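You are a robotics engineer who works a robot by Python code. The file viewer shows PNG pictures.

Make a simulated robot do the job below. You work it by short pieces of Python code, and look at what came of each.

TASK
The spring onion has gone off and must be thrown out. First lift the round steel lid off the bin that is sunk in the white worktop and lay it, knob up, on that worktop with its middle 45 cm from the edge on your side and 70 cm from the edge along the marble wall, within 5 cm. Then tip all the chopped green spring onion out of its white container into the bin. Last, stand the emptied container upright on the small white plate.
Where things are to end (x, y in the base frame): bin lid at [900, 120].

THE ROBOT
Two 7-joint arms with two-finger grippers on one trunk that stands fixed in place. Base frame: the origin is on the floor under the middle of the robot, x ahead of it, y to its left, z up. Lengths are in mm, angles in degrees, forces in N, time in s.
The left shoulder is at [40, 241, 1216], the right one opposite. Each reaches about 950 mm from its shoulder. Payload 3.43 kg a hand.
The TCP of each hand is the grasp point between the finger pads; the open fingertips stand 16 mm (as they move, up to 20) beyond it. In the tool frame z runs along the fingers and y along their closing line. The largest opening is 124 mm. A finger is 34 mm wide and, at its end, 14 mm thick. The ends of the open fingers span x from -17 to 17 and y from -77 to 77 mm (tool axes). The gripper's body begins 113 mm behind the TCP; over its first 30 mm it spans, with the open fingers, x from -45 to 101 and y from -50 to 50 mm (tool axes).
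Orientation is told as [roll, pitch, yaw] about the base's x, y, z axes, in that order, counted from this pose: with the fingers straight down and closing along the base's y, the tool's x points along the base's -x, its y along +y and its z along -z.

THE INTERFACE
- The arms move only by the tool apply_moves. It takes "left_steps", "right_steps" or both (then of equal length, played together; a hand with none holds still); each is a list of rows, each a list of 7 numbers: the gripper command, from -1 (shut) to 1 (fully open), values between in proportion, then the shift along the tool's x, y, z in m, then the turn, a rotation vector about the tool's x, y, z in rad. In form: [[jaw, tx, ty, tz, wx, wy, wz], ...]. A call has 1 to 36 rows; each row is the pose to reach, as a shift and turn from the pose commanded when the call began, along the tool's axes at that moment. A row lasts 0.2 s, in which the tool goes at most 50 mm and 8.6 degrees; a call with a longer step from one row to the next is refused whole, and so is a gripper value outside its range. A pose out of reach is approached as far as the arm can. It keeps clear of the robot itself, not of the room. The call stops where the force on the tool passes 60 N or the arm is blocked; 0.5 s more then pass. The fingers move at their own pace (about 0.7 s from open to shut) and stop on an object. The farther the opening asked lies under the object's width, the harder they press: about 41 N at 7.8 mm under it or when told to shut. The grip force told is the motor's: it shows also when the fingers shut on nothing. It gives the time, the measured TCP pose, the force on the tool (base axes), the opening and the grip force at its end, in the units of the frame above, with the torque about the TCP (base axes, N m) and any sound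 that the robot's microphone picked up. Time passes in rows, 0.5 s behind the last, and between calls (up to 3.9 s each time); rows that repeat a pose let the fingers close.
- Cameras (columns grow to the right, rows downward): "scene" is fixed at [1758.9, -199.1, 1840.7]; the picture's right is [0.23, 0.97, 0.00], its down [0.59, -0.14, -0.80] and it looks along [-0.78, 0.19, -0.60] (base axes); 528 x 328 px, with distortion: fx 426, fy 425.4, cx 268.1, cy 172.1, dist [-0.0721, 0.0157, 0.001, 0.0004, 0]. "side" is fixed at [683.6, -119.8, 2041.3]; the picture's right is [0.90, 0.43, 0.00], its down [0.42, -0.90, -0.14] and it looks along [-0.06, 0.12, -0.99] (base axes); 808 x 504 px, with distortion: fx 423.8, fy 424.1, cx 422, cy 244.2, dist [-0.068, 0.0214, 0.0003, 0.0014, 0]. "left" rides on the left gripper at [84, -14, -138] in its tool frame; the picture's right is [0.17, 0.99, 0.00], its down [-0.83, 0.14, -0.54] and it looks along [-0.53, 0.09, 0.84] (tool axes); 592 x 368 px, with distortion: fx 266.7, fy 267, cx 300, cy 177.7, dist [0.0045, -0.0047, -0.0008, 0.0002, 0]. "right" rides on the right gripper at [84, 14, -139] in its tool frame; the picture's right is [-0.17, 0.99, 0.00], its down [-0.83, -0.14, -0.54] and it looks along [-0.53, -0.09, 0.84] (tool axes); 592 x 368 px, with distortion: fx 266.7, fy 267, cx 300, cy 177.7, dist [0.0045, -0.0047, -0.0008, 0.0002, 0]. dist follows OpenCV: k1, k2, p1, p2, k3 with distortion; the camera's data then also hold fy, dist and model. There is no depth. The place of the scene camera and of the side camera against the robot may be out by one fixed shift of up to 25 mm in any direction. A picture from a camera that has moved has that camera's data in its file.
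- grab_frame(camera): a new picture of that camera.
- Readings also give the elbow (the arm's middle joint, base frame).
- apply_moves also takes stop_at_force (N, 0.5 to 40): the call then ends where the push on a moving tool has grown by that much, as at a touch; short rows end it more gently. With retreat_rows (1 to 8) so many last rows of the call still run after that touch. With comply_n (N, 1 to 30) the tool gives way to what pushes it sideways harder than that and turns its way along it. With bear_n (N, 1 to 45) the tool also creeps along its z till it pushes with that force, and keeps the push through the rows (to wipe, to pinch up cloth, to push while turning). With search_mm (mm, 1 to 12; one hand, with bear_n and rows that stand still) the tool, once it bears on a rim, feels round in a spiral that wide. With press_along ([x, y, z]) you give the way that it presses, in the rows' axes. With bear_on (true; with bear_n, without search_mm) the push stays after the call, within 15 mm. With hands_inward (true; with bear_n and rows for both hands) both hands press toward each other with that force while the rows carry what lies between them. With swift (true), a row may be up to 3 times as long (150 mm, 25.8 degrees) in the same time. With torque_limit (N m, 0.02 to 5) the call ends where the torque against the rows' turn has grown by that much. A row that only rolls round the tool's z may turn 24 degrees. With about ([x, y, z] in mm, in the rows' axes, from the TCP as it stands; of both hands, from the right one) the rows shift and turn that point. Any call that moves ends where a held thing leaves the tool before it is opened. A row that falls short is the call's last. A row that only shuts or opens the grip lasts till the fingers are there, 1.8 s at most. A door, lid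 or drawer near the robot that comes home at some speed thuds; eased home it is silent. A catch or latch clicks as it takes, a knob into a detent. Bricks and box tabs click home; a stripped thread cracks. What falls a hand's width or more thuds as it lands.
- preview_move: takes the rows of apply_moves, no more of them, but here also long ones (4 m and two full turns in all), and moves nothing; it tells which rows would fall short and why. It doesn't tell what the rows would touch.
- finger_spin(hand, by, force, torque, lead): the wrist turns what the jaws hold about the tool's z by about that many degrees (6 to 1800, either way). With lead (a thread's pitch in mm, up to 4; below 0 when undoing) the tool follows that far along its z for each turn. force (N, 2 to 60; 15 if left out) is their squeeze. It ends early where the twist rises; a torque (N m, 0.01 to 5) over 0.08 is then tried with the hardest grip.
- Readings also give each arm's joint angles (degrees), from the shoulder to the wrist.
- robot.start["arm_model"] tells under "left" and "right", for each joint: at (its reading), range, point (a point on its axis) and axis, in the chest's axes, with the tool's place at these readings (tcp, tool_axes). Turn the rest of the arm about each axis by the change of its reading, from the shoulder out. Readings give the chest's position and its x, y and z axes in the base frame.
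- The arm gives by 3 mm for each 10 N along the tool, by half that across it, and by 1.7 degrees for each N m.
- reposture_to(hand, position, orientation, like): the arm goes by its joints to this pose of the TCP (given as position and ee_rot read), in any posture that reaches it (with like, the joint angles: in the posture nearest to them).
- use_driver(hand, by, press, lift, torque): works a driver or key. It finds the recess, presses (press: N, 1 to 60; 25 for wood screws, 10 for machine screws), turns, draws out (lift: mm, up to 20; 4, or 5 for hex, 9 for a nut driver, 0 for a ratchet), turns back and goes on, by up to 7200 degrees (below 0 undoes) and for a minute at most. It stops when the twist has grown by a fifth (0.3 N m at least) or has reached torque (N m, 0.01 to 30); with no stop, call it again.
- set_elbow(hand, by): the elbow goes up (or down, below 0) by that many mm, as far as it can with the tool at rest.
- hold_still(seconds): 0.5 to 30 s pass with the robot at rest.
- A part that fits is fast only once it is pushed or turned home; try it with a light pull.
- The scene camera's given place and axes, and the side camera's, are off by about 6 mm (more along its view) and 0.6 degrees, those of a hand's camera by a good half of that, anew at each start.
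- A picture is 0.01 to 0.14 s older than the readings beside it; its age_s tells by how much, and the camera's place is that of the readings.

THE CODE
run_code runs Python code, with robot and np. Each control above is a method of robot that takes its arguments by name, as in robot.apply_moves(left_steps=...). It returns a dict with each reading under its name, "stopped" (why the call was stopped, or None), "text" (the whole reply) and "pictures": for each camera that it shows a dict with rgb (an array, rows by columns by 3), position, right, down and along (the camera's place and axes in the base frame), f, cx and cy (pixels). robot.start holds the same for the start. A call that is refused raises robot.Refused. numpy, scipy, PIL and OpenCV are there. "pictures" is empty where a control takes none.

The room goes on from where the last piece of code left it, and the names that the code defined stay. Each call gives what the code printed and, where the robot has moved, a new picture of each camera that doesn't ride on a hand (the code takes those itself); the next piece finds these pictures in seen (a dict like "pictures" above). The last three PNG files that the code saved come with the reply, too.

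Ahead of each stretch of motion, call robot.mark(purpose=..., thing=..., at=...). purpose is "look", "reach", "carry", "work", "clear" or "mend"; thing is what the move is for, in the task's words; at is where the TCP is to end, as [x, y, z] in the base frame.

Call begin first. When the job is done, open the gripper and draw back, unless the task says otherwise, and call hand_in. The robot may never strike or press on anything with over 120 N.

Request:
begin()

```text
The code runs in /workdir/runs/start0.
t: 0.0
left_position: [303.4, 155.7, 1209.4]
left_ee_rot: [0.0, 0.0, 1.8]
left_force: [-0.4, 0.0, 0.0]
left_wrist_torque: [0.01, 0.01, 0.01]
left_gripper_width: 124.0
left_grip_force: 0.1
left_joint angles: [109.2, 41.4, -63.5, 127.6, -107.8, 141.6, -137.0]
left_elbow: [312.1, 462.6, 1323.0]
right_position: [326.3, -95.2, 1254.2]
right_ee_rot: [0.1, -0.1, 1.7]
right_force: [-0.6, 0.2, 0.2]
right_wrist_torque: [0.0, 0.01, -0.01]
right_gripper_width: 124.2
right_grip_force: 0.0
right_joint angles: [123.2, 32.6, -76.6, 114.8, -97.7, 130.9, -138.4]
right_elbow: [306.5, -411.7, 1398.0]
chest position: [0.5, -0.2, 1215.8]
chest axes: [[1.0, 0.0, 0.0], [0.0, 1.0, 0.0], [0.0, 0.0, 1.0]]
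at 0 s; pictures: scene, side
```

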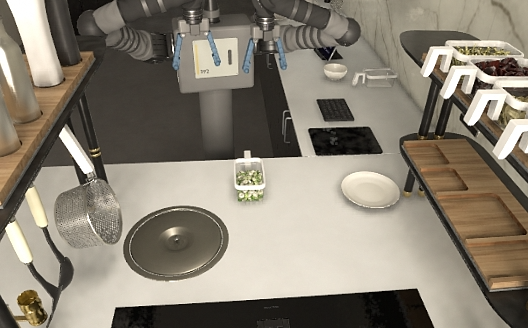

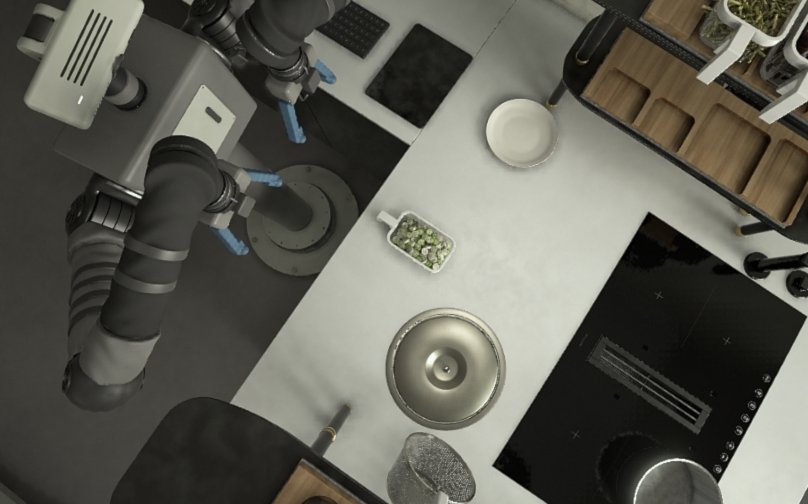

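```python
import numpy as np, cv2, json
from PIL import Image
S=robot.start
print(S.keys())
for k,v in S.items():
    if k not in('pictures','text'): print(k,v)
for c,p in S['pictures'].items():
    print(c,{k:v for k,v in p.items() if k!='rgb'})
def up(rgb,box,s,name):
    x0,y0,x1,y1=box
    im=cv2.resize(np.ascontiguousarray(rgb[y0:y1,x0:x1]),None,fx=s,fy=s,interpolation=cv2.INTER_CUBIC)
    Image.fromarray(im).save(name)
    return im
up(S['pictures']['scene']['rgb'],(0,0,528,328),3,'scene.png')
up(S['pictures']['side']['rgb'],(0,0,808,504),2,'side.png')
```

```text
dict_keys(['stopped', 'text', 't', 'left_position', 'left_ee_rot', 'left_force', 'left_wrist_torque', 'left_gripper_width', 'left_grip_force', 'left_joint angles', 'left_elbow', 'right_position', 'right_ee_rot', 'right_force', 'right_wrist_torque', 'right_gripper_width', 'right_grip_force', 'right_joint angles', 'right_elbow', 'chest position', 'chest axes', 'pictures', 'arm_model'])
stopped None
t 0.0
left_position [303.4, 155.7, 1209.4]
left_ee_rot [0.0, 0.0, 1.8]
left_force [-0.4, 0.0, 0.0]
left_wrist_torque [0.01, 0.01, 0.01]
left_gripper_width 124.0
left_grip_force 0.1
left_joint angles [109.2, 41.4, -63.5, 127.6, -107.8, 141.6, -137.0]
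left_elbow [312.1, 462.6, 1323.0]
right_position [326.3, -95.2, 1254.2]
right_ee_rot [0.1, -0.1, 1.7]
right_force [-0.6, 0.2, 0.2]
right_wrist_torque [0.0, 0.01, -0.01]
right_gripper_width 124.2
right_grip_force 0.0
right_joint angles [123.2, 32.6, -76.6, 114.8, -97.7, 130.9, -138.4]
right_elbow [306.5, -411.7, 1398.0]
chest position [0.5, -0.2, 1215.8]
chest axes [[1.0, 0.0, 0.0], [0.0, 1.0, 0.0], [0.0, 0.0, 1.0]]
arm_model {'left': {'at': [109.16, 41.42, -63.54, 127.59, -107.85, 141.59, -136.96], 'range': [[-66.0, 170.0], [-23.0, 147.0], [-147.0, 147.0], [2.0, 144.0], [-164.0, 164.0], [-164.0, 164.0], [-172.0, 172.0]], 'point': [[40.0, 168.3, 0.0], [40.0, 241.2, 0.0], [117.8, 313.9, 27.0], [312.4, 462.6, 109.4], [326.6, 366.6, 163.1], [302.9, 154.9, 239.5], [302.9, 154.9, 184.5]], 'axis': [[0.0, -1.0, 0.0], [-0.3282, 0.0, 0.9446], [-0.7083, -0.6616, -0.2461], [0.5723, -0.3342, -0.7488], [0.1047, 0.9355, -0.3374], [0.5709, 0.6511, 0.5001], [0.0, 0.0001, 1.0]], 'slides': [False, False, False, False, False, False, False], 'tcp': [302.9, 154.9, -5.5], 'tool_axes': [[-0.9995, -0.0313, 0.0], [-0.0313, 0.9995, -0.0001], [0.0, -0.0001, -1.0]]}, 'right': {'at': [123.25, 32.56, -76.57, 114.83, -97.71, 130.88, -138.41], 'range': [[-66.0, 170.0], [-23.0, 147.0], [-147.0, 147.0], [2.0, 144.0], [-164.0, 164.0], [-164.0, 164.0], [-172.0, 172.0]], 'point': [[40.0, -168.4, 0.0], [40.0, -241.3, 0.0], [117.5, -300.4, 50.8], [307.9, -412.8, 184.3], [330.4, -314.0, 229.5], [327.2, -94.5, 284.4], [327.1, -94.4, 229.4]], 'axis': [[0.0, -1.0, 0.0], [0.5483, 0.0, -0.8363], [0.7049, -0.5382, 0.4621], [-0.6378, -0.1958, 0.7449], [-0.0143, 0.97, 0.2427], [-0.5939, 0.6316, -0.4984], [-0.0007, 0.0021, -1.0]], 'slides': [False, False, False, False, False, False, False], 'tcp': [327.0, -94.0, 39.4],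 'tool_axes': [[-0.9996, -0.0293, 0.0007], [-0.0293, 0.9996, 0.0021], [-0.0007, 0.0021, -1.0]]}}
scene {'position': array([1758.9, -199.1, 1840.7]), 'right': array([0.2321, 0.9727, 0.    ]), 'down': array([ 0.5869, -0.14  , -0.7975]), 'along': array([-0.7757,  0.1851, -0.6033]), 'f': 426.0, 'cx': 268.1, 'cy': 172.1, 'fy': 425.4, 'dist': array([-0.0721,  0.0157,  0.001 ,  0.0004,  0.    ]), 'model': 'radial', 'age_s': 0.044}
right {'position': array([ 243. ,  -82.6, 1394.4]), 'right': array([0.1389, 0.9903, 0.0033]), 'down': array([ 0.8352, -0.119 ,  0.537 ]), 'along': array([ 0.5321, -0.0719, -0.8436]), 'f': 266.7, 'cx': 300.0, 'cy': 177.7, 'fy': 267.0, 'dist': array([ 0.0045, -0.0047, -0.0008,  0.0002,  0.    ]), 'model': 'radial', 'age_s': 0.045}
left {'position': array([ 219.2,  136.8, 1348.1]), 'right': array([-1.974e-01,  9.803e-01, -5.000e-04]), 'down': array([0.826 , 0.1665, 0.5384]), 'along': array([ 0.5279,  0.1059, -0.8427]), 'f': 266.7, 'cx': 300.0, 'cy': 177.7, 'fy': 267.0, 'dist': array([ 0.0045, -0.0047, -0.0008,  0.0002,  0.    ]), 'model': 'radial', 'age_s': 0.021}
side {'position': array([ 683.6, -119.8, 2041.3]), 'right': array([0.9034, 0.4288, 0.    ]), 'down': array([ 0.4248, -0.895 , -0.136 ]), 'along': array([-0.0583,  0.1229, -0.9907]), 'f': 423.8, 'cx': 422.0, 'cy': 244.2, 'fy': 424.1, 'dist': array([-0.068 ,  0.0214,  0.0003,  0.0014,  0.    ]), 'model': 'radial', 'age_s': 0.018}
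at 0 s; pictures: scene.png, side.png
```

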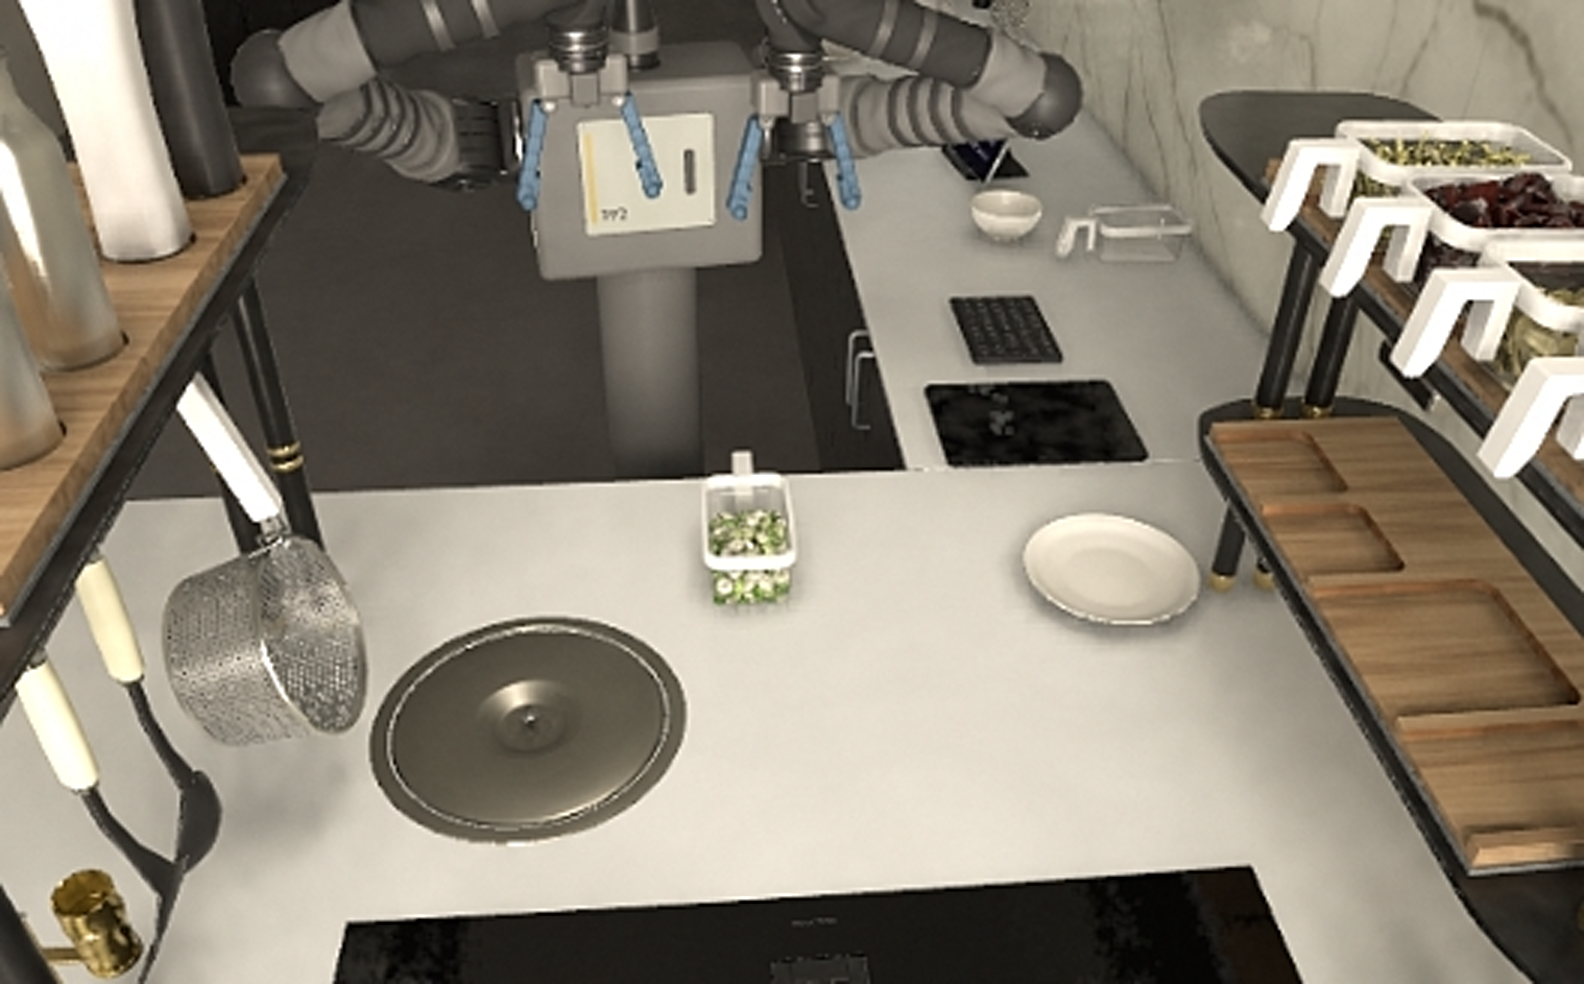

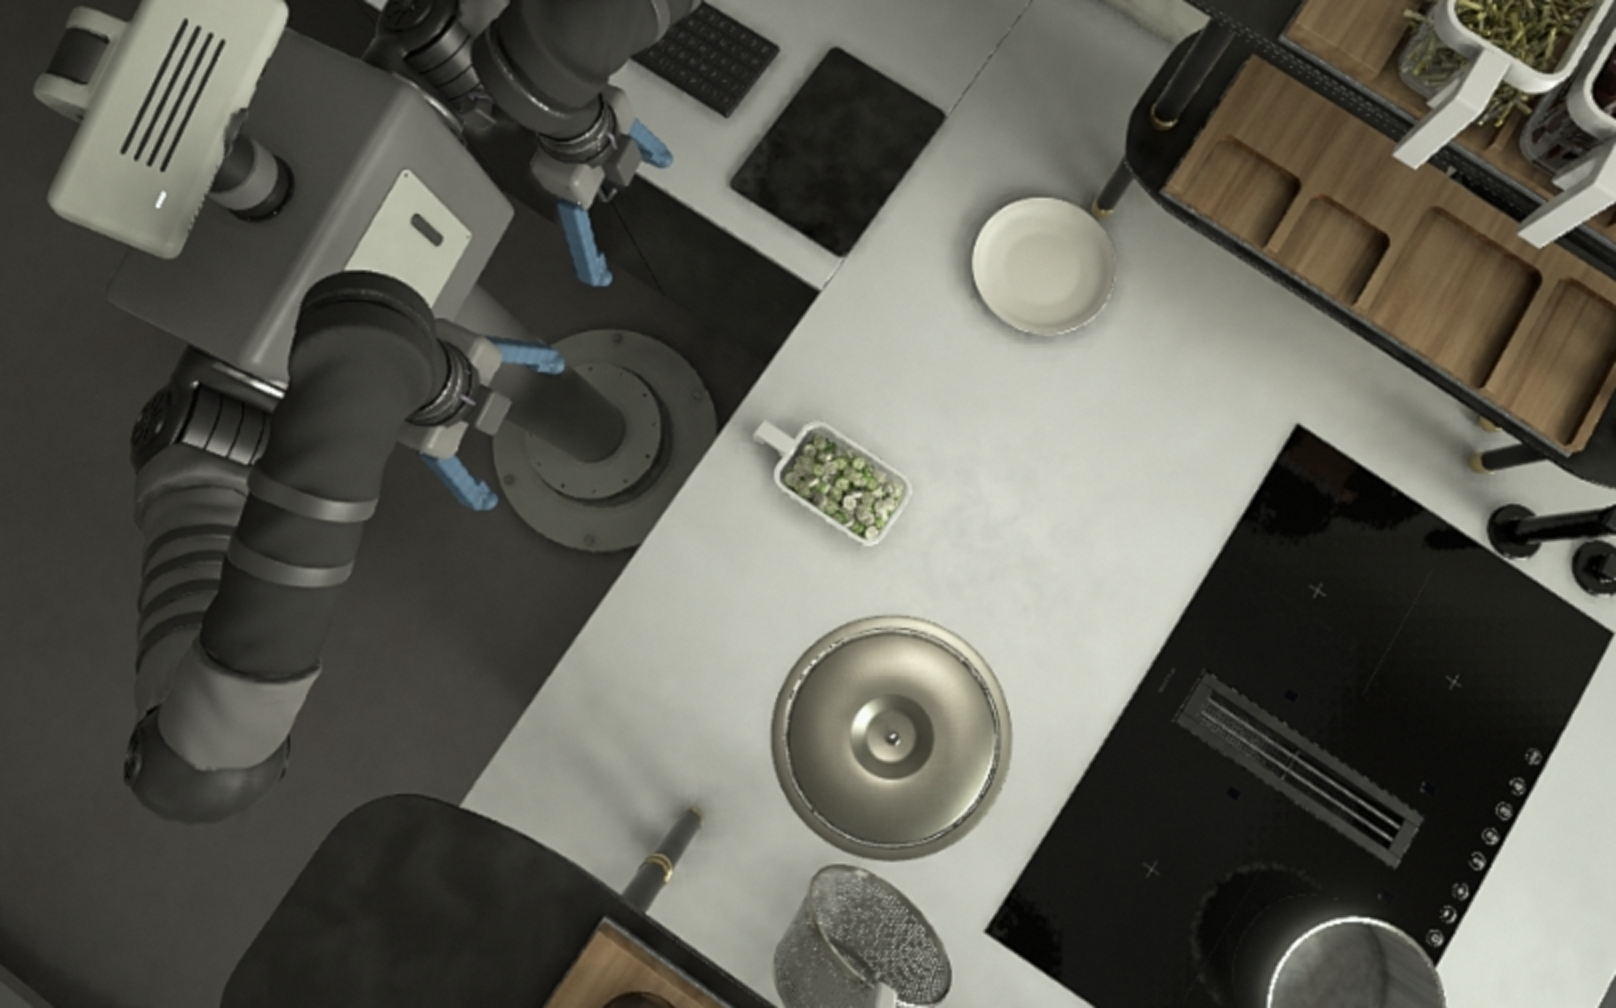

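```python
up(S['pictures']['left']['rgb'],(0,0,592,368),2.5,'l.png')
up(S['pictures']['right']['rgb'],(0,0,592,368),2.5,'r.png')
a=up(S['pictures']['side']['rgb'],(360,190,520,440),5,'sidecrop.png')
```

```text
at 0 s; pictures: l.png, r.png, sidecrop.png
```

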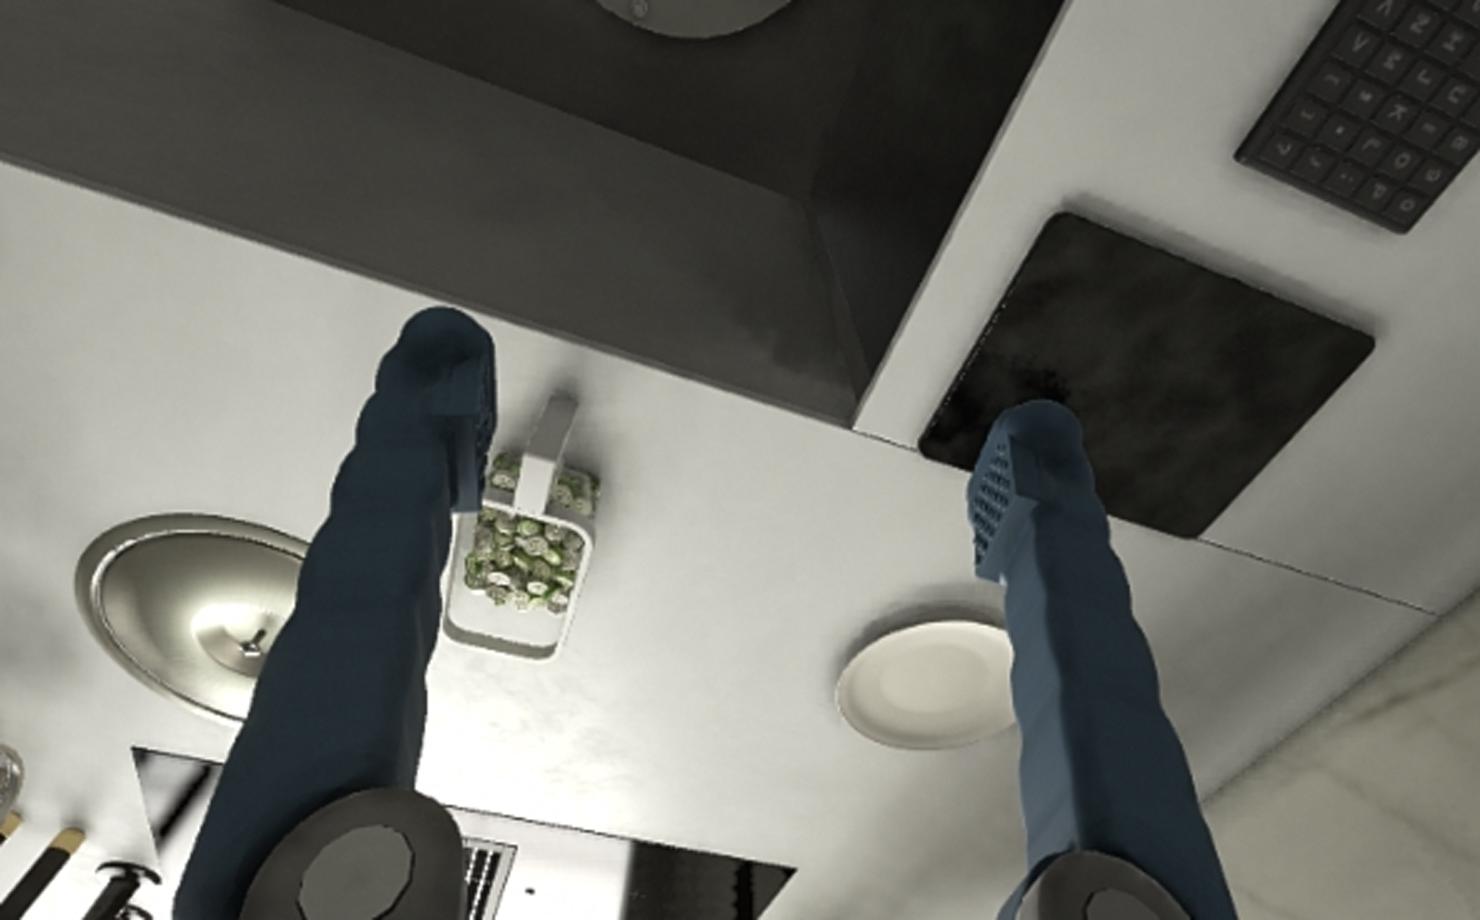

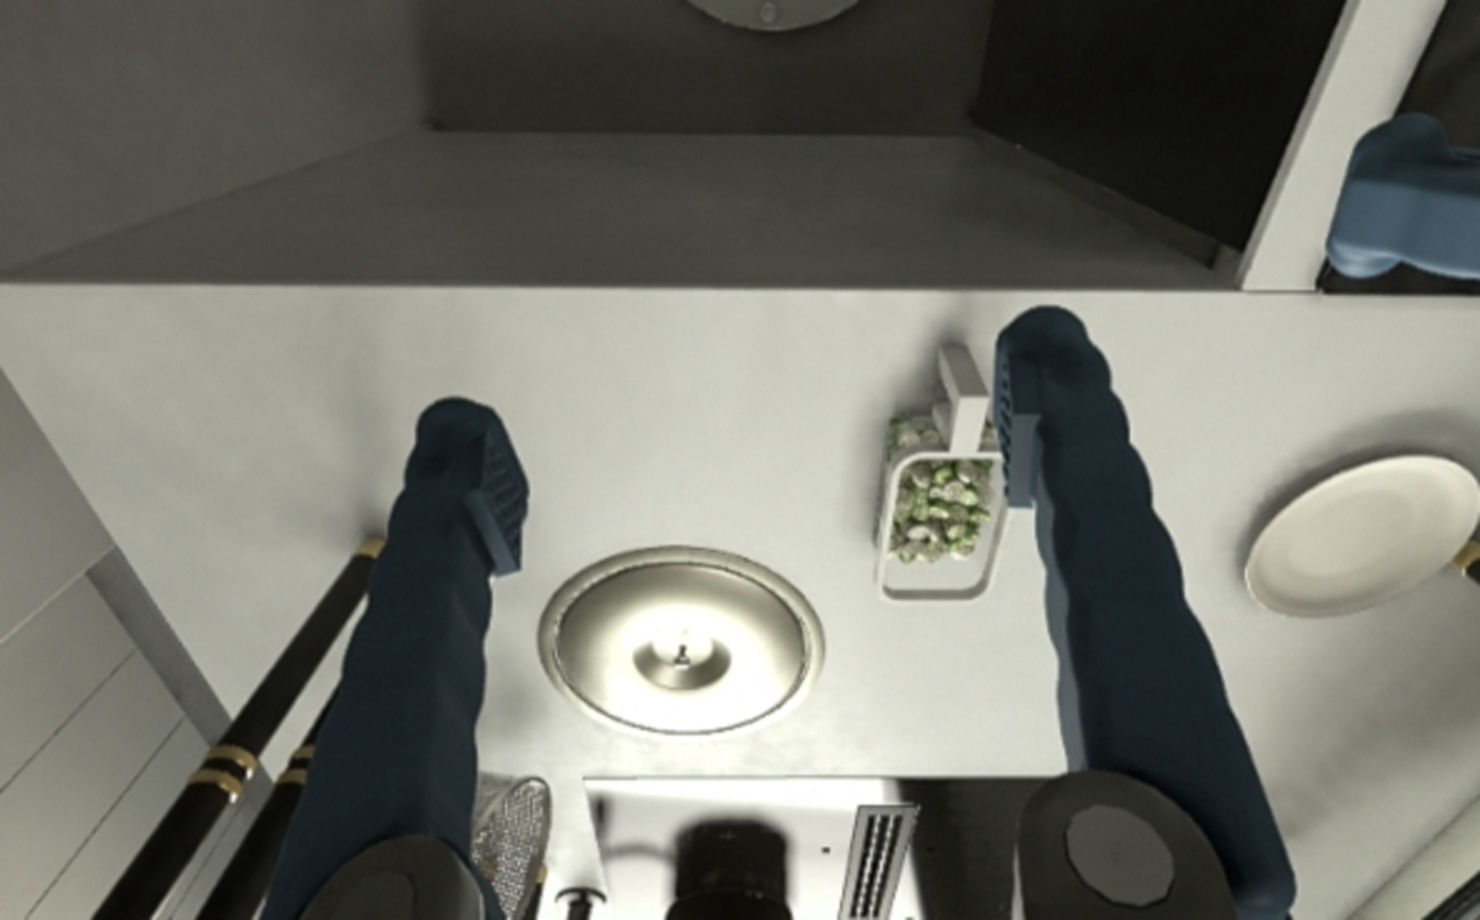

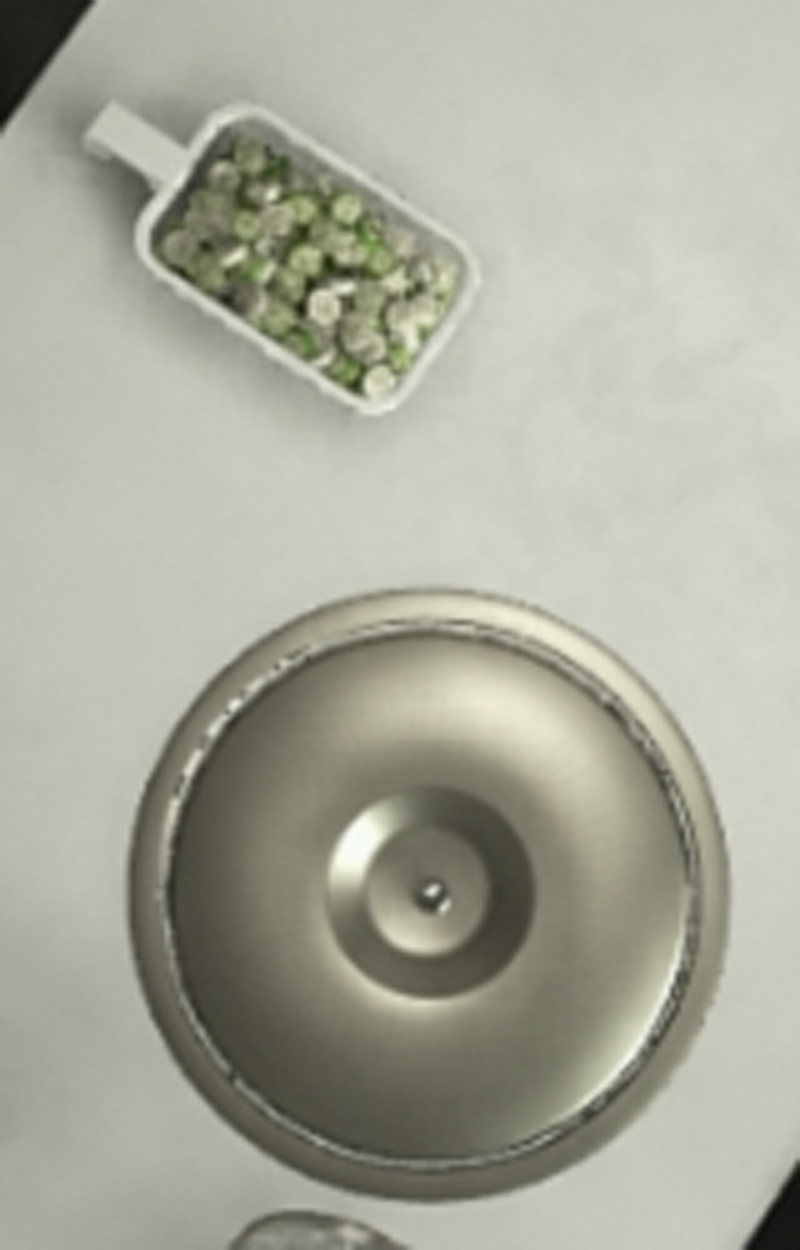

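```python
from scipy.spatial.transform import Rotation as Rot
from scipy.optimize import least_squares
def Kof(p): return np.array([[p['f'],0,p['cx']],[0,p.get('fy',p['f']),p['cy']],[0,0,1.]])
def Rof(p):
    R=np.array([p['right'],p['down'],p['along']],float)
    U,_,Vt=np.linalg.svd(R); return U@Vt
def ray(p,uv):
    n=cv2.undistortPointsIter(np.array([[uv]],float),Kof(p),np.array(p['dist'],float),None,None,(3,50,1e-9))[0,0]
    d=Rof(p).T@np.array([n[0],n[1],1]); return np.array(p['position'],float),d/np.linalg.norm(d)
def proj(p,X):
    X=np.atleast_2d(np.array(X,float)); Xc=(X-np.array(p['position']))@Rof(p).T
    return cv2.projectPoints(Xc,np.zeros(3),np.zeros(3),Kof(p),np.array(p['dist'],float))[0][:,0]
def onz(p,uv,z):
    o,d=ray(p,uv); return o+d*(z-o[2])/d[2]
def tri(obs):
    A=np.zeros((3,3));b=np.zeros(3)
    rs=[ray(p,uv) for p,uv in obs]
    for o,d in rs:
        M=np.eye(3)-np.outer(d,d);A+=M;b+=M@o
    X=np.linalg.solve(A,b)
    return X,[float(np.linalg.norm(np.cross(X-o,d))) for o,d in rs]
def U(x,y,s,x0=0,y0=0): return (x0+(x+.5)/s-.5,y0+(y+.5)/s-.5)
P0=S['pictures']; L,Rr,SI,SC=P0['left'],P0['right'],P0['side'],P0['scene']
np.set_printoptions(precision=1,suppress=True)
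pts={
'knob':dict(l=U(251,648,2.5),r=U(682,659,2.5),si=U(432,897,5,360,190),sc=U(532,720,3)),
'corner':dict(l=U(853,428,2.5),r=U(1240,290,2.5),si=U(820,290,2),sc=U(905,468,3)),
'hobR':dict(l=U(133,746,2.5),r=U(584,777,2.5),si=U(985,932,2),sc=U(346,923,3)),
'hobL':dict(l=U(797,868,2.5),si=U(1298,424,2),sc=U(1252,867,3)),
}
C=dict(l=L,r=Rr,si=SI,sc=SC)
for n,o in pts.items():
    print(n)
    if 'r' in o: print('  hands',tri([(C[k],o[k]) for k in('l','r')]))
    print('  fixed',tri([(C[k],o[k]) for k in('si','sc')]))
    print('  all',tri([(C[k],o[k]) for k in o]))
up(L['rgb'],(20,140,260,310),6,'l.png')
up(Rr['rgb'],(200,120,420,310),6,'r.png')
up(SC['rgb'],(110,140,290,290),7,'sc.png')
```

```text
knob
  hands (array([ 813.4, -235.5,  910.2]), [2.7568627728067145, 2.756862772807037])
  fixed (array([ 815.1, -254.5,  898.1]), [4.310496633522867, 4.310496633522863])
  all (array([ 820.1, -246.9,  903. ]), [8.032875594412179, 8.704215184243772, 6.064326553468497, 11.592988821090525])
corner
  hands (array([471.5, 270.2, 894.4]), [0.20809851437662005, 0.20809851437647278])
  fixed (array([461.6, 254.3, 891.2]), [10.614460250948904, 10.61446025094886])
  all (array([466. , 258.8, 900.3]), [9.366314704684857, 5.8874771356783215, 3.900209725108494, 18.37469857294462])
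hobR
  hands (array([1027.8, -407.4,  900.1]), [1.680482463206056, 1.6804824632060147])
  fixed (array([1027.2, -427.9,  900.5]), [6.269408729390683, 6.269408729390732])
  all (array([1031.1, -419.3,  898.9]), [9.030585671934322, 9.945626875807443, 4.555871997921979, 15.3073386965513])
hobL
  fixed (array([1149.3,  371.2,  895. ]), [6.573220898071574, 6.573220898071624])
  all (array([1148.6,  377. ,  895.4]), [10.66464654084893, 2.520355396023408, 11.791003753586052])
at 0 s; pictures: l.png, r.png, sc.png
```

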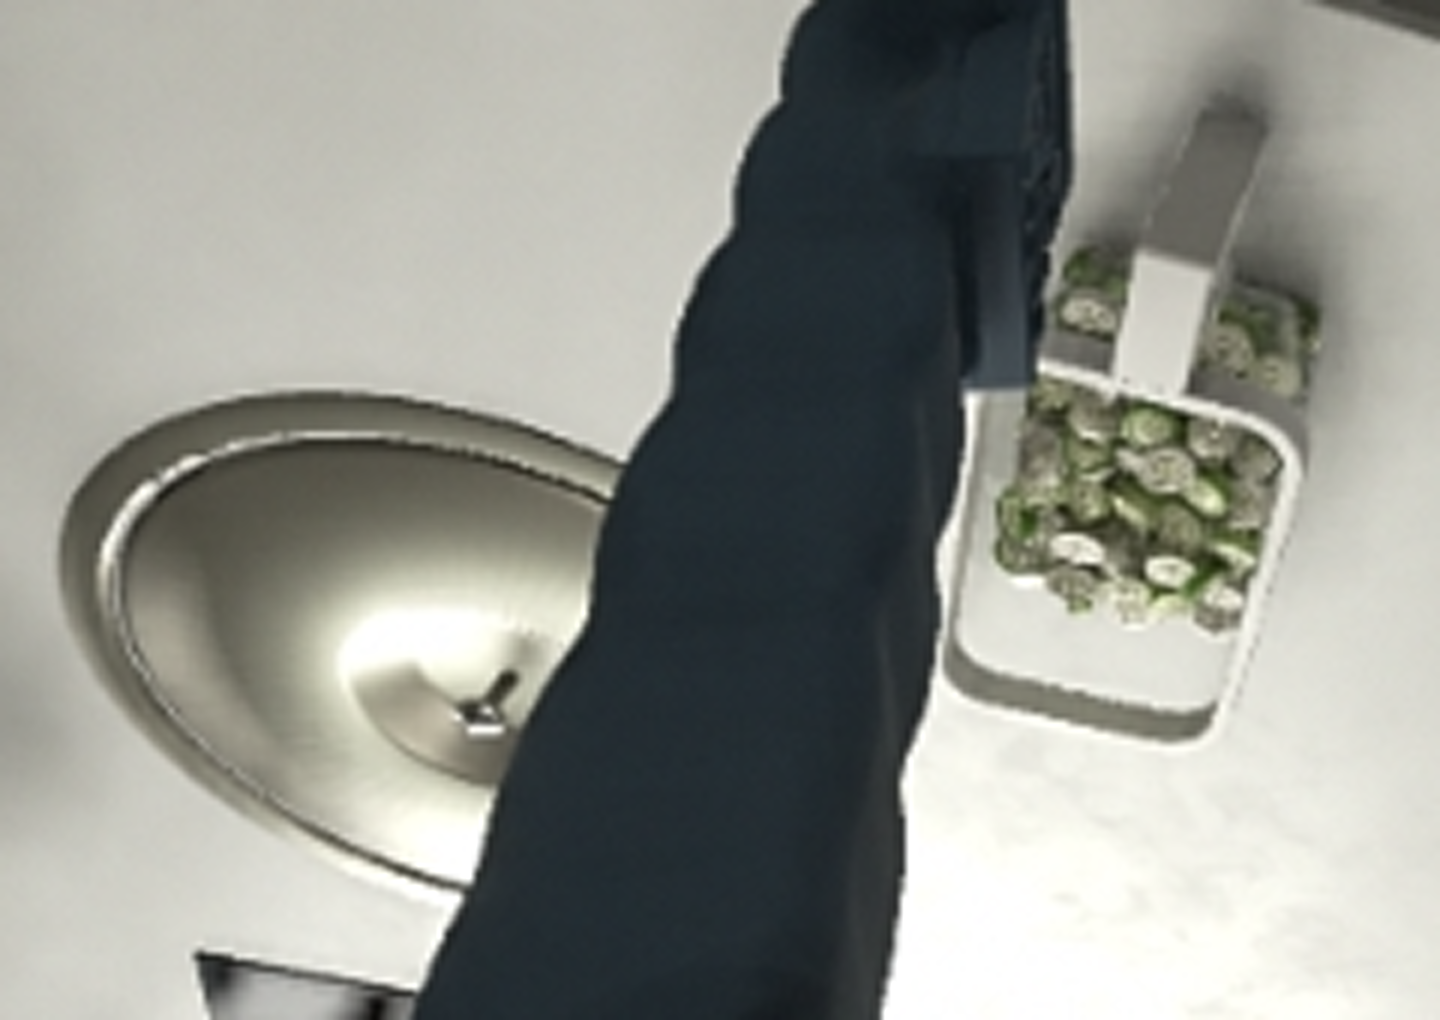

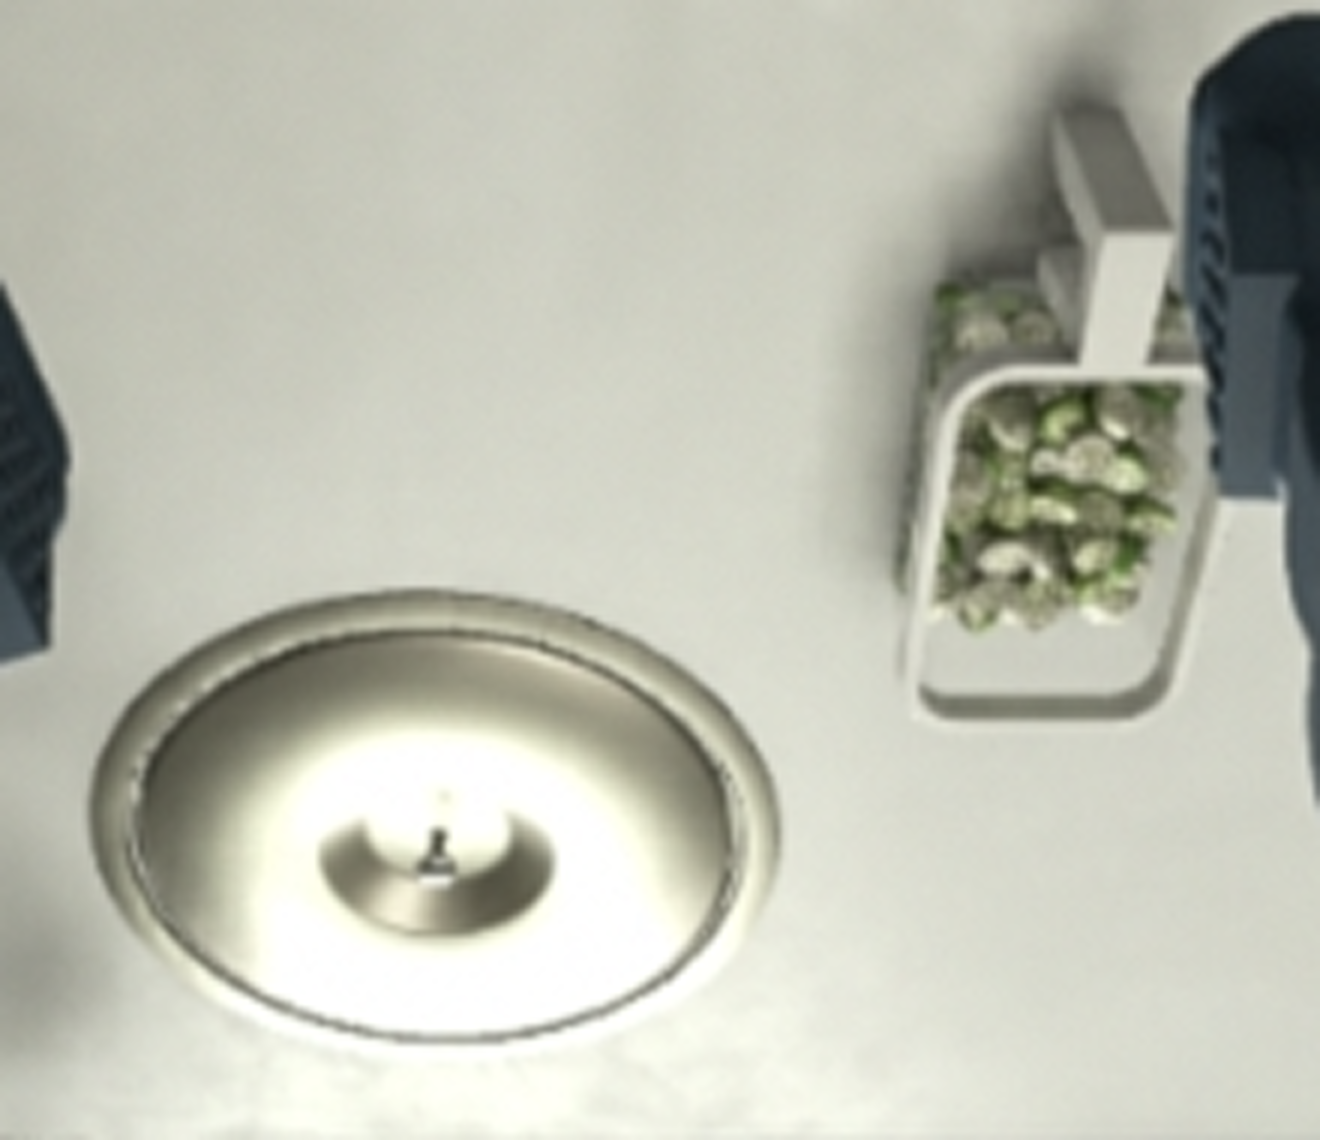

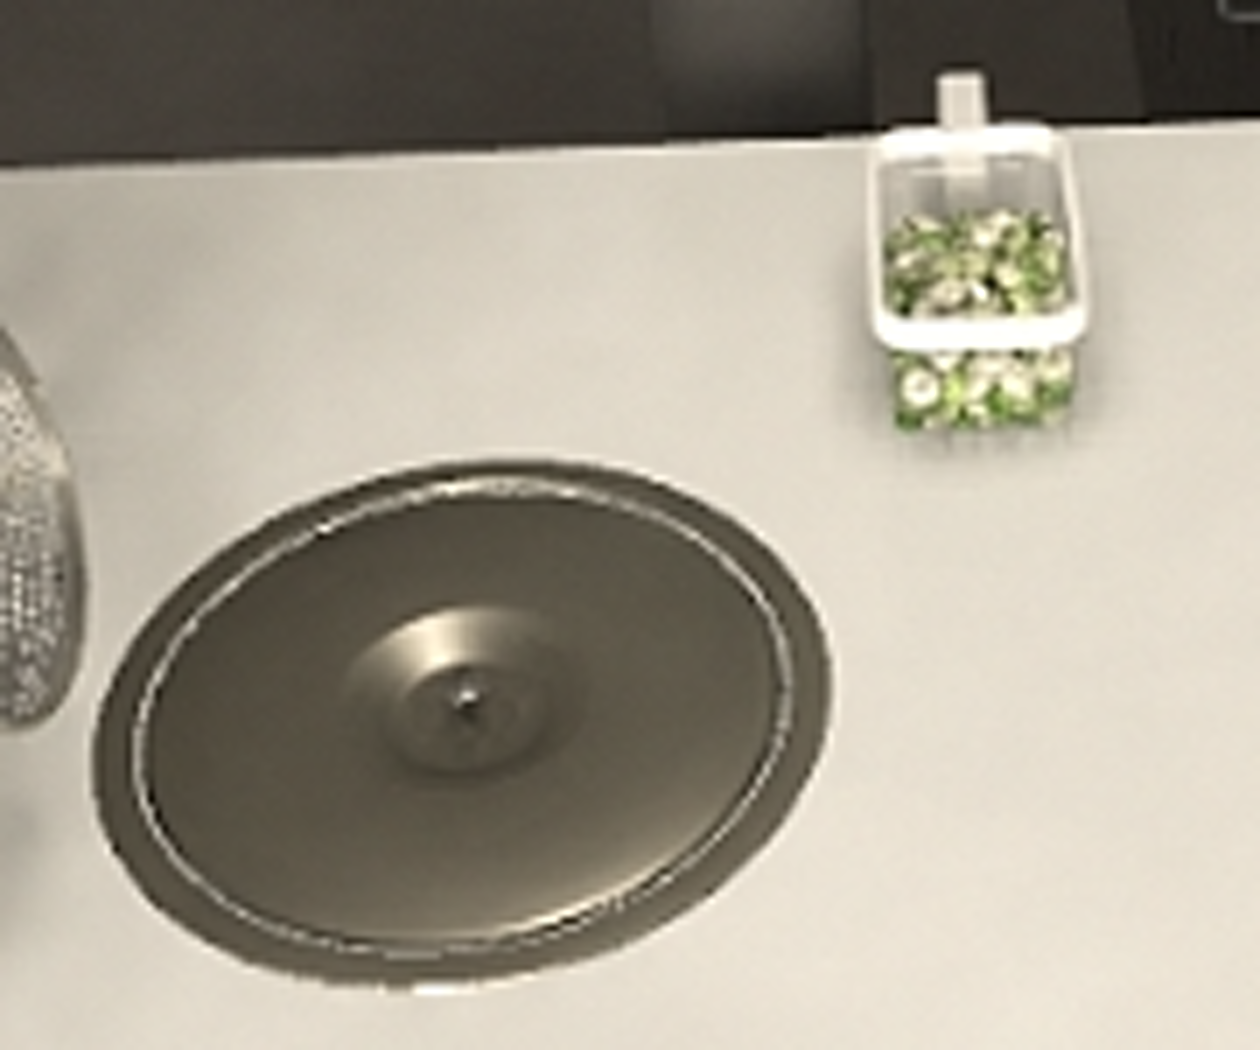

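```python
def grab(cam,n=6):
    acc=[]
    for i in range(n):
        r=robot.grab_frame(camera=cam)
        p=r['pictures'][cam]; acc.append(p['rgb'].astype(np.float32))
    q=dict(p); q['rgb']=np.clip(np.mean(acc,0)+.5,0,255).astype(np.uint8); q['t']=r.get('t')
    return q
A0={c:grab(c) for c in('left','right','side','scene')}
print({c:(A0[c]['t'],A0[c]['position']) for c in A0})
def upg(rgb,box,s,name,step=10,marks=None,gamma=None):
    x0,y0,x1,y1=box
    src=np.ascontiguousarray(rgb[y0:y1,x0:x1])
    if gamma: src=(255*(src/255.)**gamma).astype(np.uint8)
    im=cv2.resize(src,None,fx=s,fy=s,interpolation=cv2.INTER_CUBIC)
    if marks is not None:
        for m in marks:
            cv2.circle(im,(int(round((m[0]-x0+.5)*s-.5)),int(round((m[1]-y0+.5)*s-.5))),2,(255,0,0),-1)
    Image.fromarray(im).save(name); return im
upg(A0['left']['rgb'],(70,235,130,285),16,'l.png')
upg(A0['right']['rgb'],(245,238,305,288),16,'r.png')
upg(A0['side']['rgb'],(416,340,476,395),16,'si.png')
```

```text
{'left': (None, array([ 219.2,  136.8, 1348.1])), 'right': (None, array([ 243. ,  -82.6, 1394.4])), 'side': (None, array([ 683.6, -119.8, 2041.3])), 'scene': (None, array([1758.9, -199.1, 1840.7]))}
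at 0 s; pictures: l.png, r.png, si.png
```

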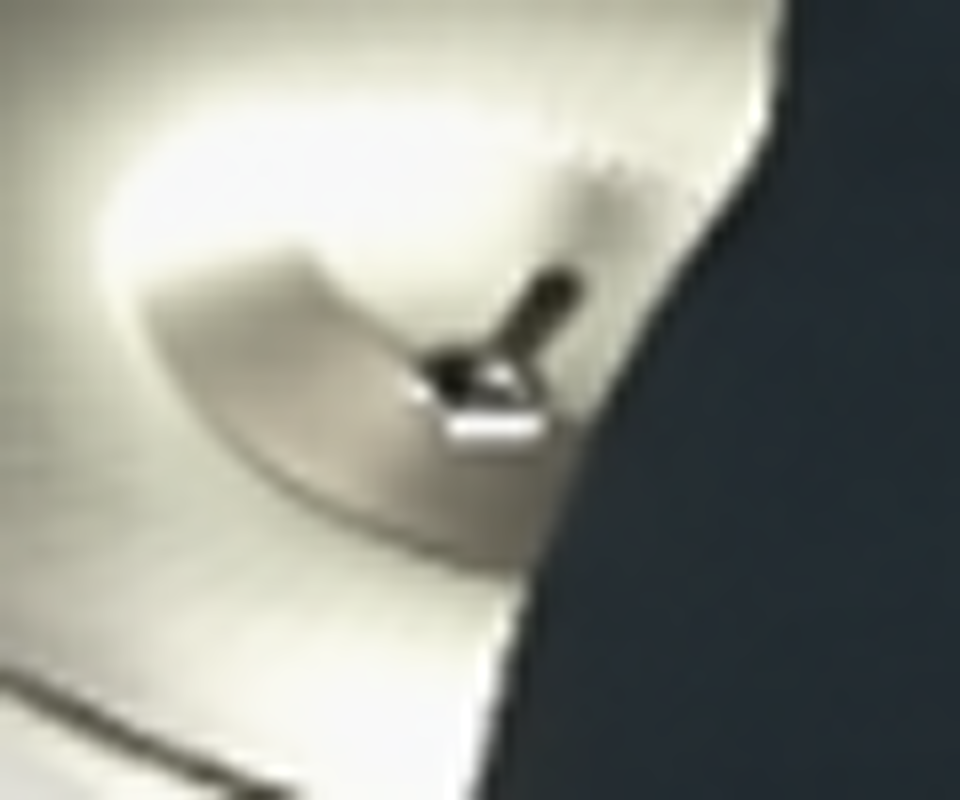

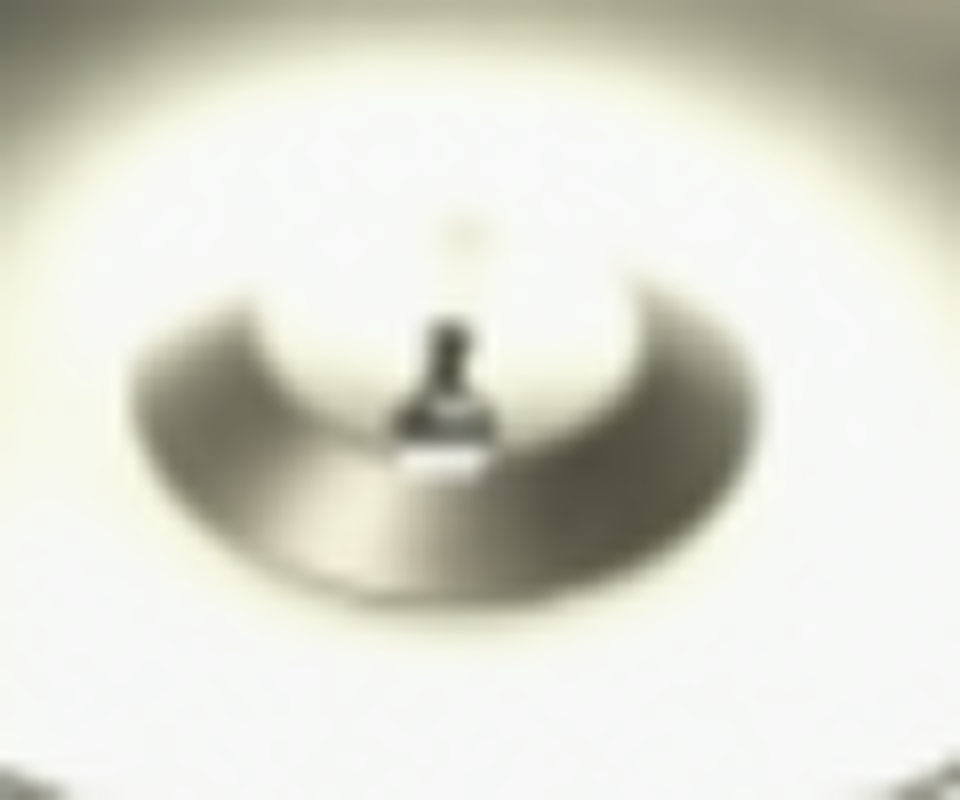

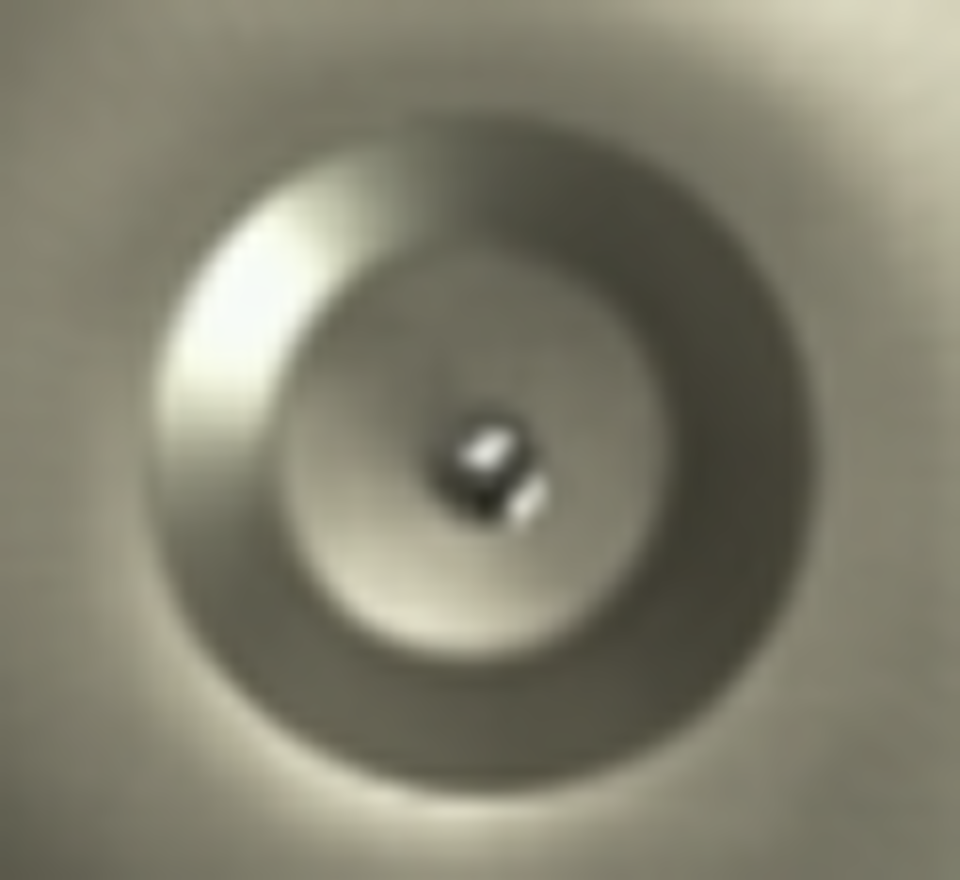

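```python
from scipy.ndimage import map_coordinates, gaussian_filter
C=dict(l=A0['left'],r=A0['right'],si=A0['side'],sc=A0['scene'])
def circ(c,r,n=72,a0=0,a1=360):
    a=np.radians(np.linspace(a0,a1,n,endpoint=False)); return np.c_[c[0]+r*np.cos(a),c[1]+r*np.sin(a),np.full(n,c[2])]
def fitcirc(P):
    P=np.array(P)[:,:2]; A=np.c_[2*P,np.ones(len(P))]; s=np.linalg.lstsq(A,(P**2).sum(1),rcond=None)[0]
    return s[:2],np.sqrt(s[2]+s[0]**2+s[1]**2)
# hand-picked rim points
cir={
'ring':dict(
 si=[U(*q,5,360,190) for q in[(128,890),(432,588),(732,890),(440,1202),(215,680),(645,678),(652,1110),(218,1112)]],
 r=[U(*q,6,200,120) for q in[(89,812),(430,587),(783,820),(200,645),(660,645),(450,1060)]],
 l=[U(*q,6,20,140) for q in[(57,560),(330,389),(150,428),(600,452),(110,700),(270,845)]],
 sc=[U(*q,7,110,140) for q in[(92,770),(520,458),(834,680),(420,996),(240,535),(740,520),(720,895),(180,925)]]),
'rtop':dict(
 si=[U(*q,16,416,340) for q in[(148,450),(480,115),(820,455),(485,797),(245,215),(720,215),(722,698),(245,695)]],
 r=[U(*q,16,245,238) for q in[(130,390),(762,410),(450,612),(230,545),(670,555)]],
 l=[U(*q,16,70,235) for q in[(140,310),(270,480),(480,575),(190,405)]],
 sc=[U(*q,7,110,140) for q in[(345,690),(470,606),(390,630),(540,618)]]),
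'rbot':dict(
 si=[U(*q,16,416,340) for q in[(282,450),(475,250),(675,450),(480,660),(335,600),(620,600),(618,308),(338,308)]],
 r=[U(*q,16,245,238) for q in[(252,320),(645,320),(330,425),(570,435)]],
 l=[U(*q,16,70,235) for q in[(310,265),(400,345)]],
 sc=[U(*q,7,110,140) for q in[(388,725),(470,664),(548,712),(460,775)]]),
'plate':dict(
 si=[U(*q,2) for q in[(971,265),(1043,196),(1116,266),(1045,336)]],
 r=[U(*q,2.5) for q in[(1244,575),(1305,616),(1420,455),(1320,482),(1400,590)]],
 l=[U(*q,2.5) for q in[(836,695),(930,750),(950,620),(880,636)]],
 sc=[U(*q,3) for q in[(1022,555),(1100,514),(1199,580),(1130,625)]]),
}
pts={
'knob':dict(l=U(482,392,16,70,235),r=U(445,432,16,245,238),si=U(487,475,16,416,340),sc=U(465,700,7,110,140)),
'corner':dict(l=U(853,428,2.5),r=U(1240,290,2.5),si=U(820,290,2),sc=U(905,468,3)),
'hobR':dict(l=U(133,746,2.5),r=U(584,777,2.5),si=U(985,932,2),sc=U(346,923,3)),
'hobL':dict(l=U(797,868,2.5),si=U(1298,424,2),sc=U(1252,867,3)),
'h1':dict(l=U(1135,250,6,20,140),r=U(1100,233,6,200,120),si=U(83,140,5,360,190),sc=U(938,73,7,110,140)),
'h2':dict(l=U(1215,267,6,20,140),r=U(1173,232,6,200,120),si=U(112,100,5,360,190),sc=U(984,71,7,110,140)),
'h3':dict(l=U(1112,378,6,20,140),r=U(1080,365,6,200,120),si=U(162,188,5,360,190)),
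'h4':dict(l=U(1187,394,6,20,140),r=U(1146,365,6,200,120),si=U(188,150,5,360,190)),
'stem':dict(l=U(565,280,16,70,235),r=U(450,330,16,245,238)),
'kb1':dict(l=U(1233,157,2.5),si=U(728,117,2),sc=U(972,364,3)),
'kb2':dict(l=U(1408,234,2.5),si=U(780,47,2),sc=U(1063,361,3)),
}
edge=dict(l=[U(0,160,2.5),U(600,350,2.5)],r=[U(5,283,2.5),U(700,288,2.5)],si=[U(463,803,2),U(640,546,2)],sc=[U(130,502,3),U(600,481,3)])
def corr(p,dp,dr):
    q=dict(p); R=Rof(p)@Rot.from_rotvec(np.radians(dr)).as_matrix().T
    q['right'],q['down'],q['along']=R; q['position']=np.array(p['position'])+dp; return q
names=list(pts); cn=list(cir); cams=['l','r','si','sc']
x0=np.r_[np.zeros(24),np.zeros(3),np.concatenate([tri([(C[k],pts[n][k]) for k in pts[n]])[0] for n in names]),
  815,-238,898,162, 815,-238,910,55, 815,-238,890,32, 770,430,920,98, 898,-8.7]
def unpack(x):
    cc={k:corr(C[k],x[6*i:6*i+3]+(x[24:27] if k in('si','sc') else 0),x[6*i+3:6*i+6]) for i,k in enumerate(cams)}
    n=27; PP={m:x[n+3*i:n+3*i+3] for i,m in enumerate(names)}; n+=3*len(names)
    CC={m:x[n+4*i:n+4*i+4] for i,m in enumerate(cn)}; return cc,PP,CC,x[-2],x[-1]
def res(x):
    cc,PP,CC,zt,ang=unpack(x); r=[]
    for i,k in enumerate(cams):
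        s=(2.0,0.2) if k in 'lr' else (4,0.35)
        r+=list(x[6*i:6*i+3]/s[0])+list(x[6*i+3:6*i+6]/s[1])
    r+=list(x[24:27]/14)
    for n in names:
        for k,uv in pts[n].items(): r+=list((proj(cc[k],PP[n])[0]-uv)/0.5)
    for n in cn:
        c=CC[n]
        for k,l in cir[n].items():
            for uv in l:
                X=onz(cc[k],uv,c[2]); d=X[:2]-c[:2]; Y=np.r_[c[:2]+d/np.linalg.norm(d)*c[3],c[2]]
                r.append((np.linalg.norm(d)-c[3])/(0.5*np.linalg.norm(X-cc[k]['position'])/cc[k]['f']*1.2))
    nrm=np.array([np.cos(np.radians(ang)),np.sin(np.radians(ang))])
    for k,l in edge.items():
        for uv in l: r.append((onz(cc[k],uv,zt)[:2]-PP['corner'][:2])@nrm/2.)
    r+=[(PP['corner'][2]-zt)/1,(PP['hobR'][2]-zt-2)/2,(PP['hobL'][2]-zt-2)/2,(CC['ring'][2]-zt)/1]
    for m in('rtop','rbot'): r+=list((CC[m][:2]-CC['ring'][:2])/0.7)
    r+=list((PP['knob'][:2]-CC['ring'][:2])/0.7)+list((PP['stem'][:2]-CC['ring'][:2])/0.7)
    return np.array(r)
sol=least_squares(res,x0,loss='soft_l1')
cc,PP,CC,zt,ang=unpack(sol.x)
np.set_printoptions(precision=2,suppress=True)
print(sol.cost,len(sol.fun));print(sol.x[:24].reshape(4,6),sol.x[24:27]);print(PP);print(CC,zt,ang)
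nrm=np.array([np.cos(np.radians(ang)),np.sin(np.radians(ang))]);print('target from edge',(np.array([900,120])-PP['corner'][:2])@nrm)
```

```text
37.4199635061794 205
[[ 0.8   0.2  -1.18  0.02 -0.05 -0.01]
 [-0.74 -0.37  1.42  0.13 -0.2   0.13]
 [-0.21  3.69 -1.17 -0.1  -0.31  0.26]
 [ 0.04 -2.41  0.54  0.92  0.23 -0.19]] [-2.14  9.69 -8.34]
{'knob': array([ 817.25, -235.47,  911.1 ]), 'corner': array([468.87, 268.16, 901.59]), 'hobR': array([1028.6 , -405.96,  902.4 ]), 'hobL': array([1147.42,  386.32,  900.93]), 'h1': array([490.23,  35.55, 975.  ]), 'h2': array([493.3 ,  57.91, 973.82]), 'h3': array([536.84,  30.1 , 975.58]), 'h4': array([540.26,  51.64, 974.16]), 'stem': array([ 816.74, -235.51,  890.36]), 'kb1': array([232.98, 444.51, 902.38]), 'kb2': array([252.08, 579.01, 907.55])}
{'ring': array([ 816.88, -235.17,  901.83,  158.29]), 'rtop': array([ 816.68, -234.77,  906.33,   54.21]), 'rbot': array([ 816.81, -235.83,  891.5 ,   33.25]), 'plate': array([734.87, 429.84, 919.45, 100.53])} 901.3930796992604 -8.228372606584268
target from edge 447.9000923564877
at 0 s; pictures: none, as the robot has not moved
```

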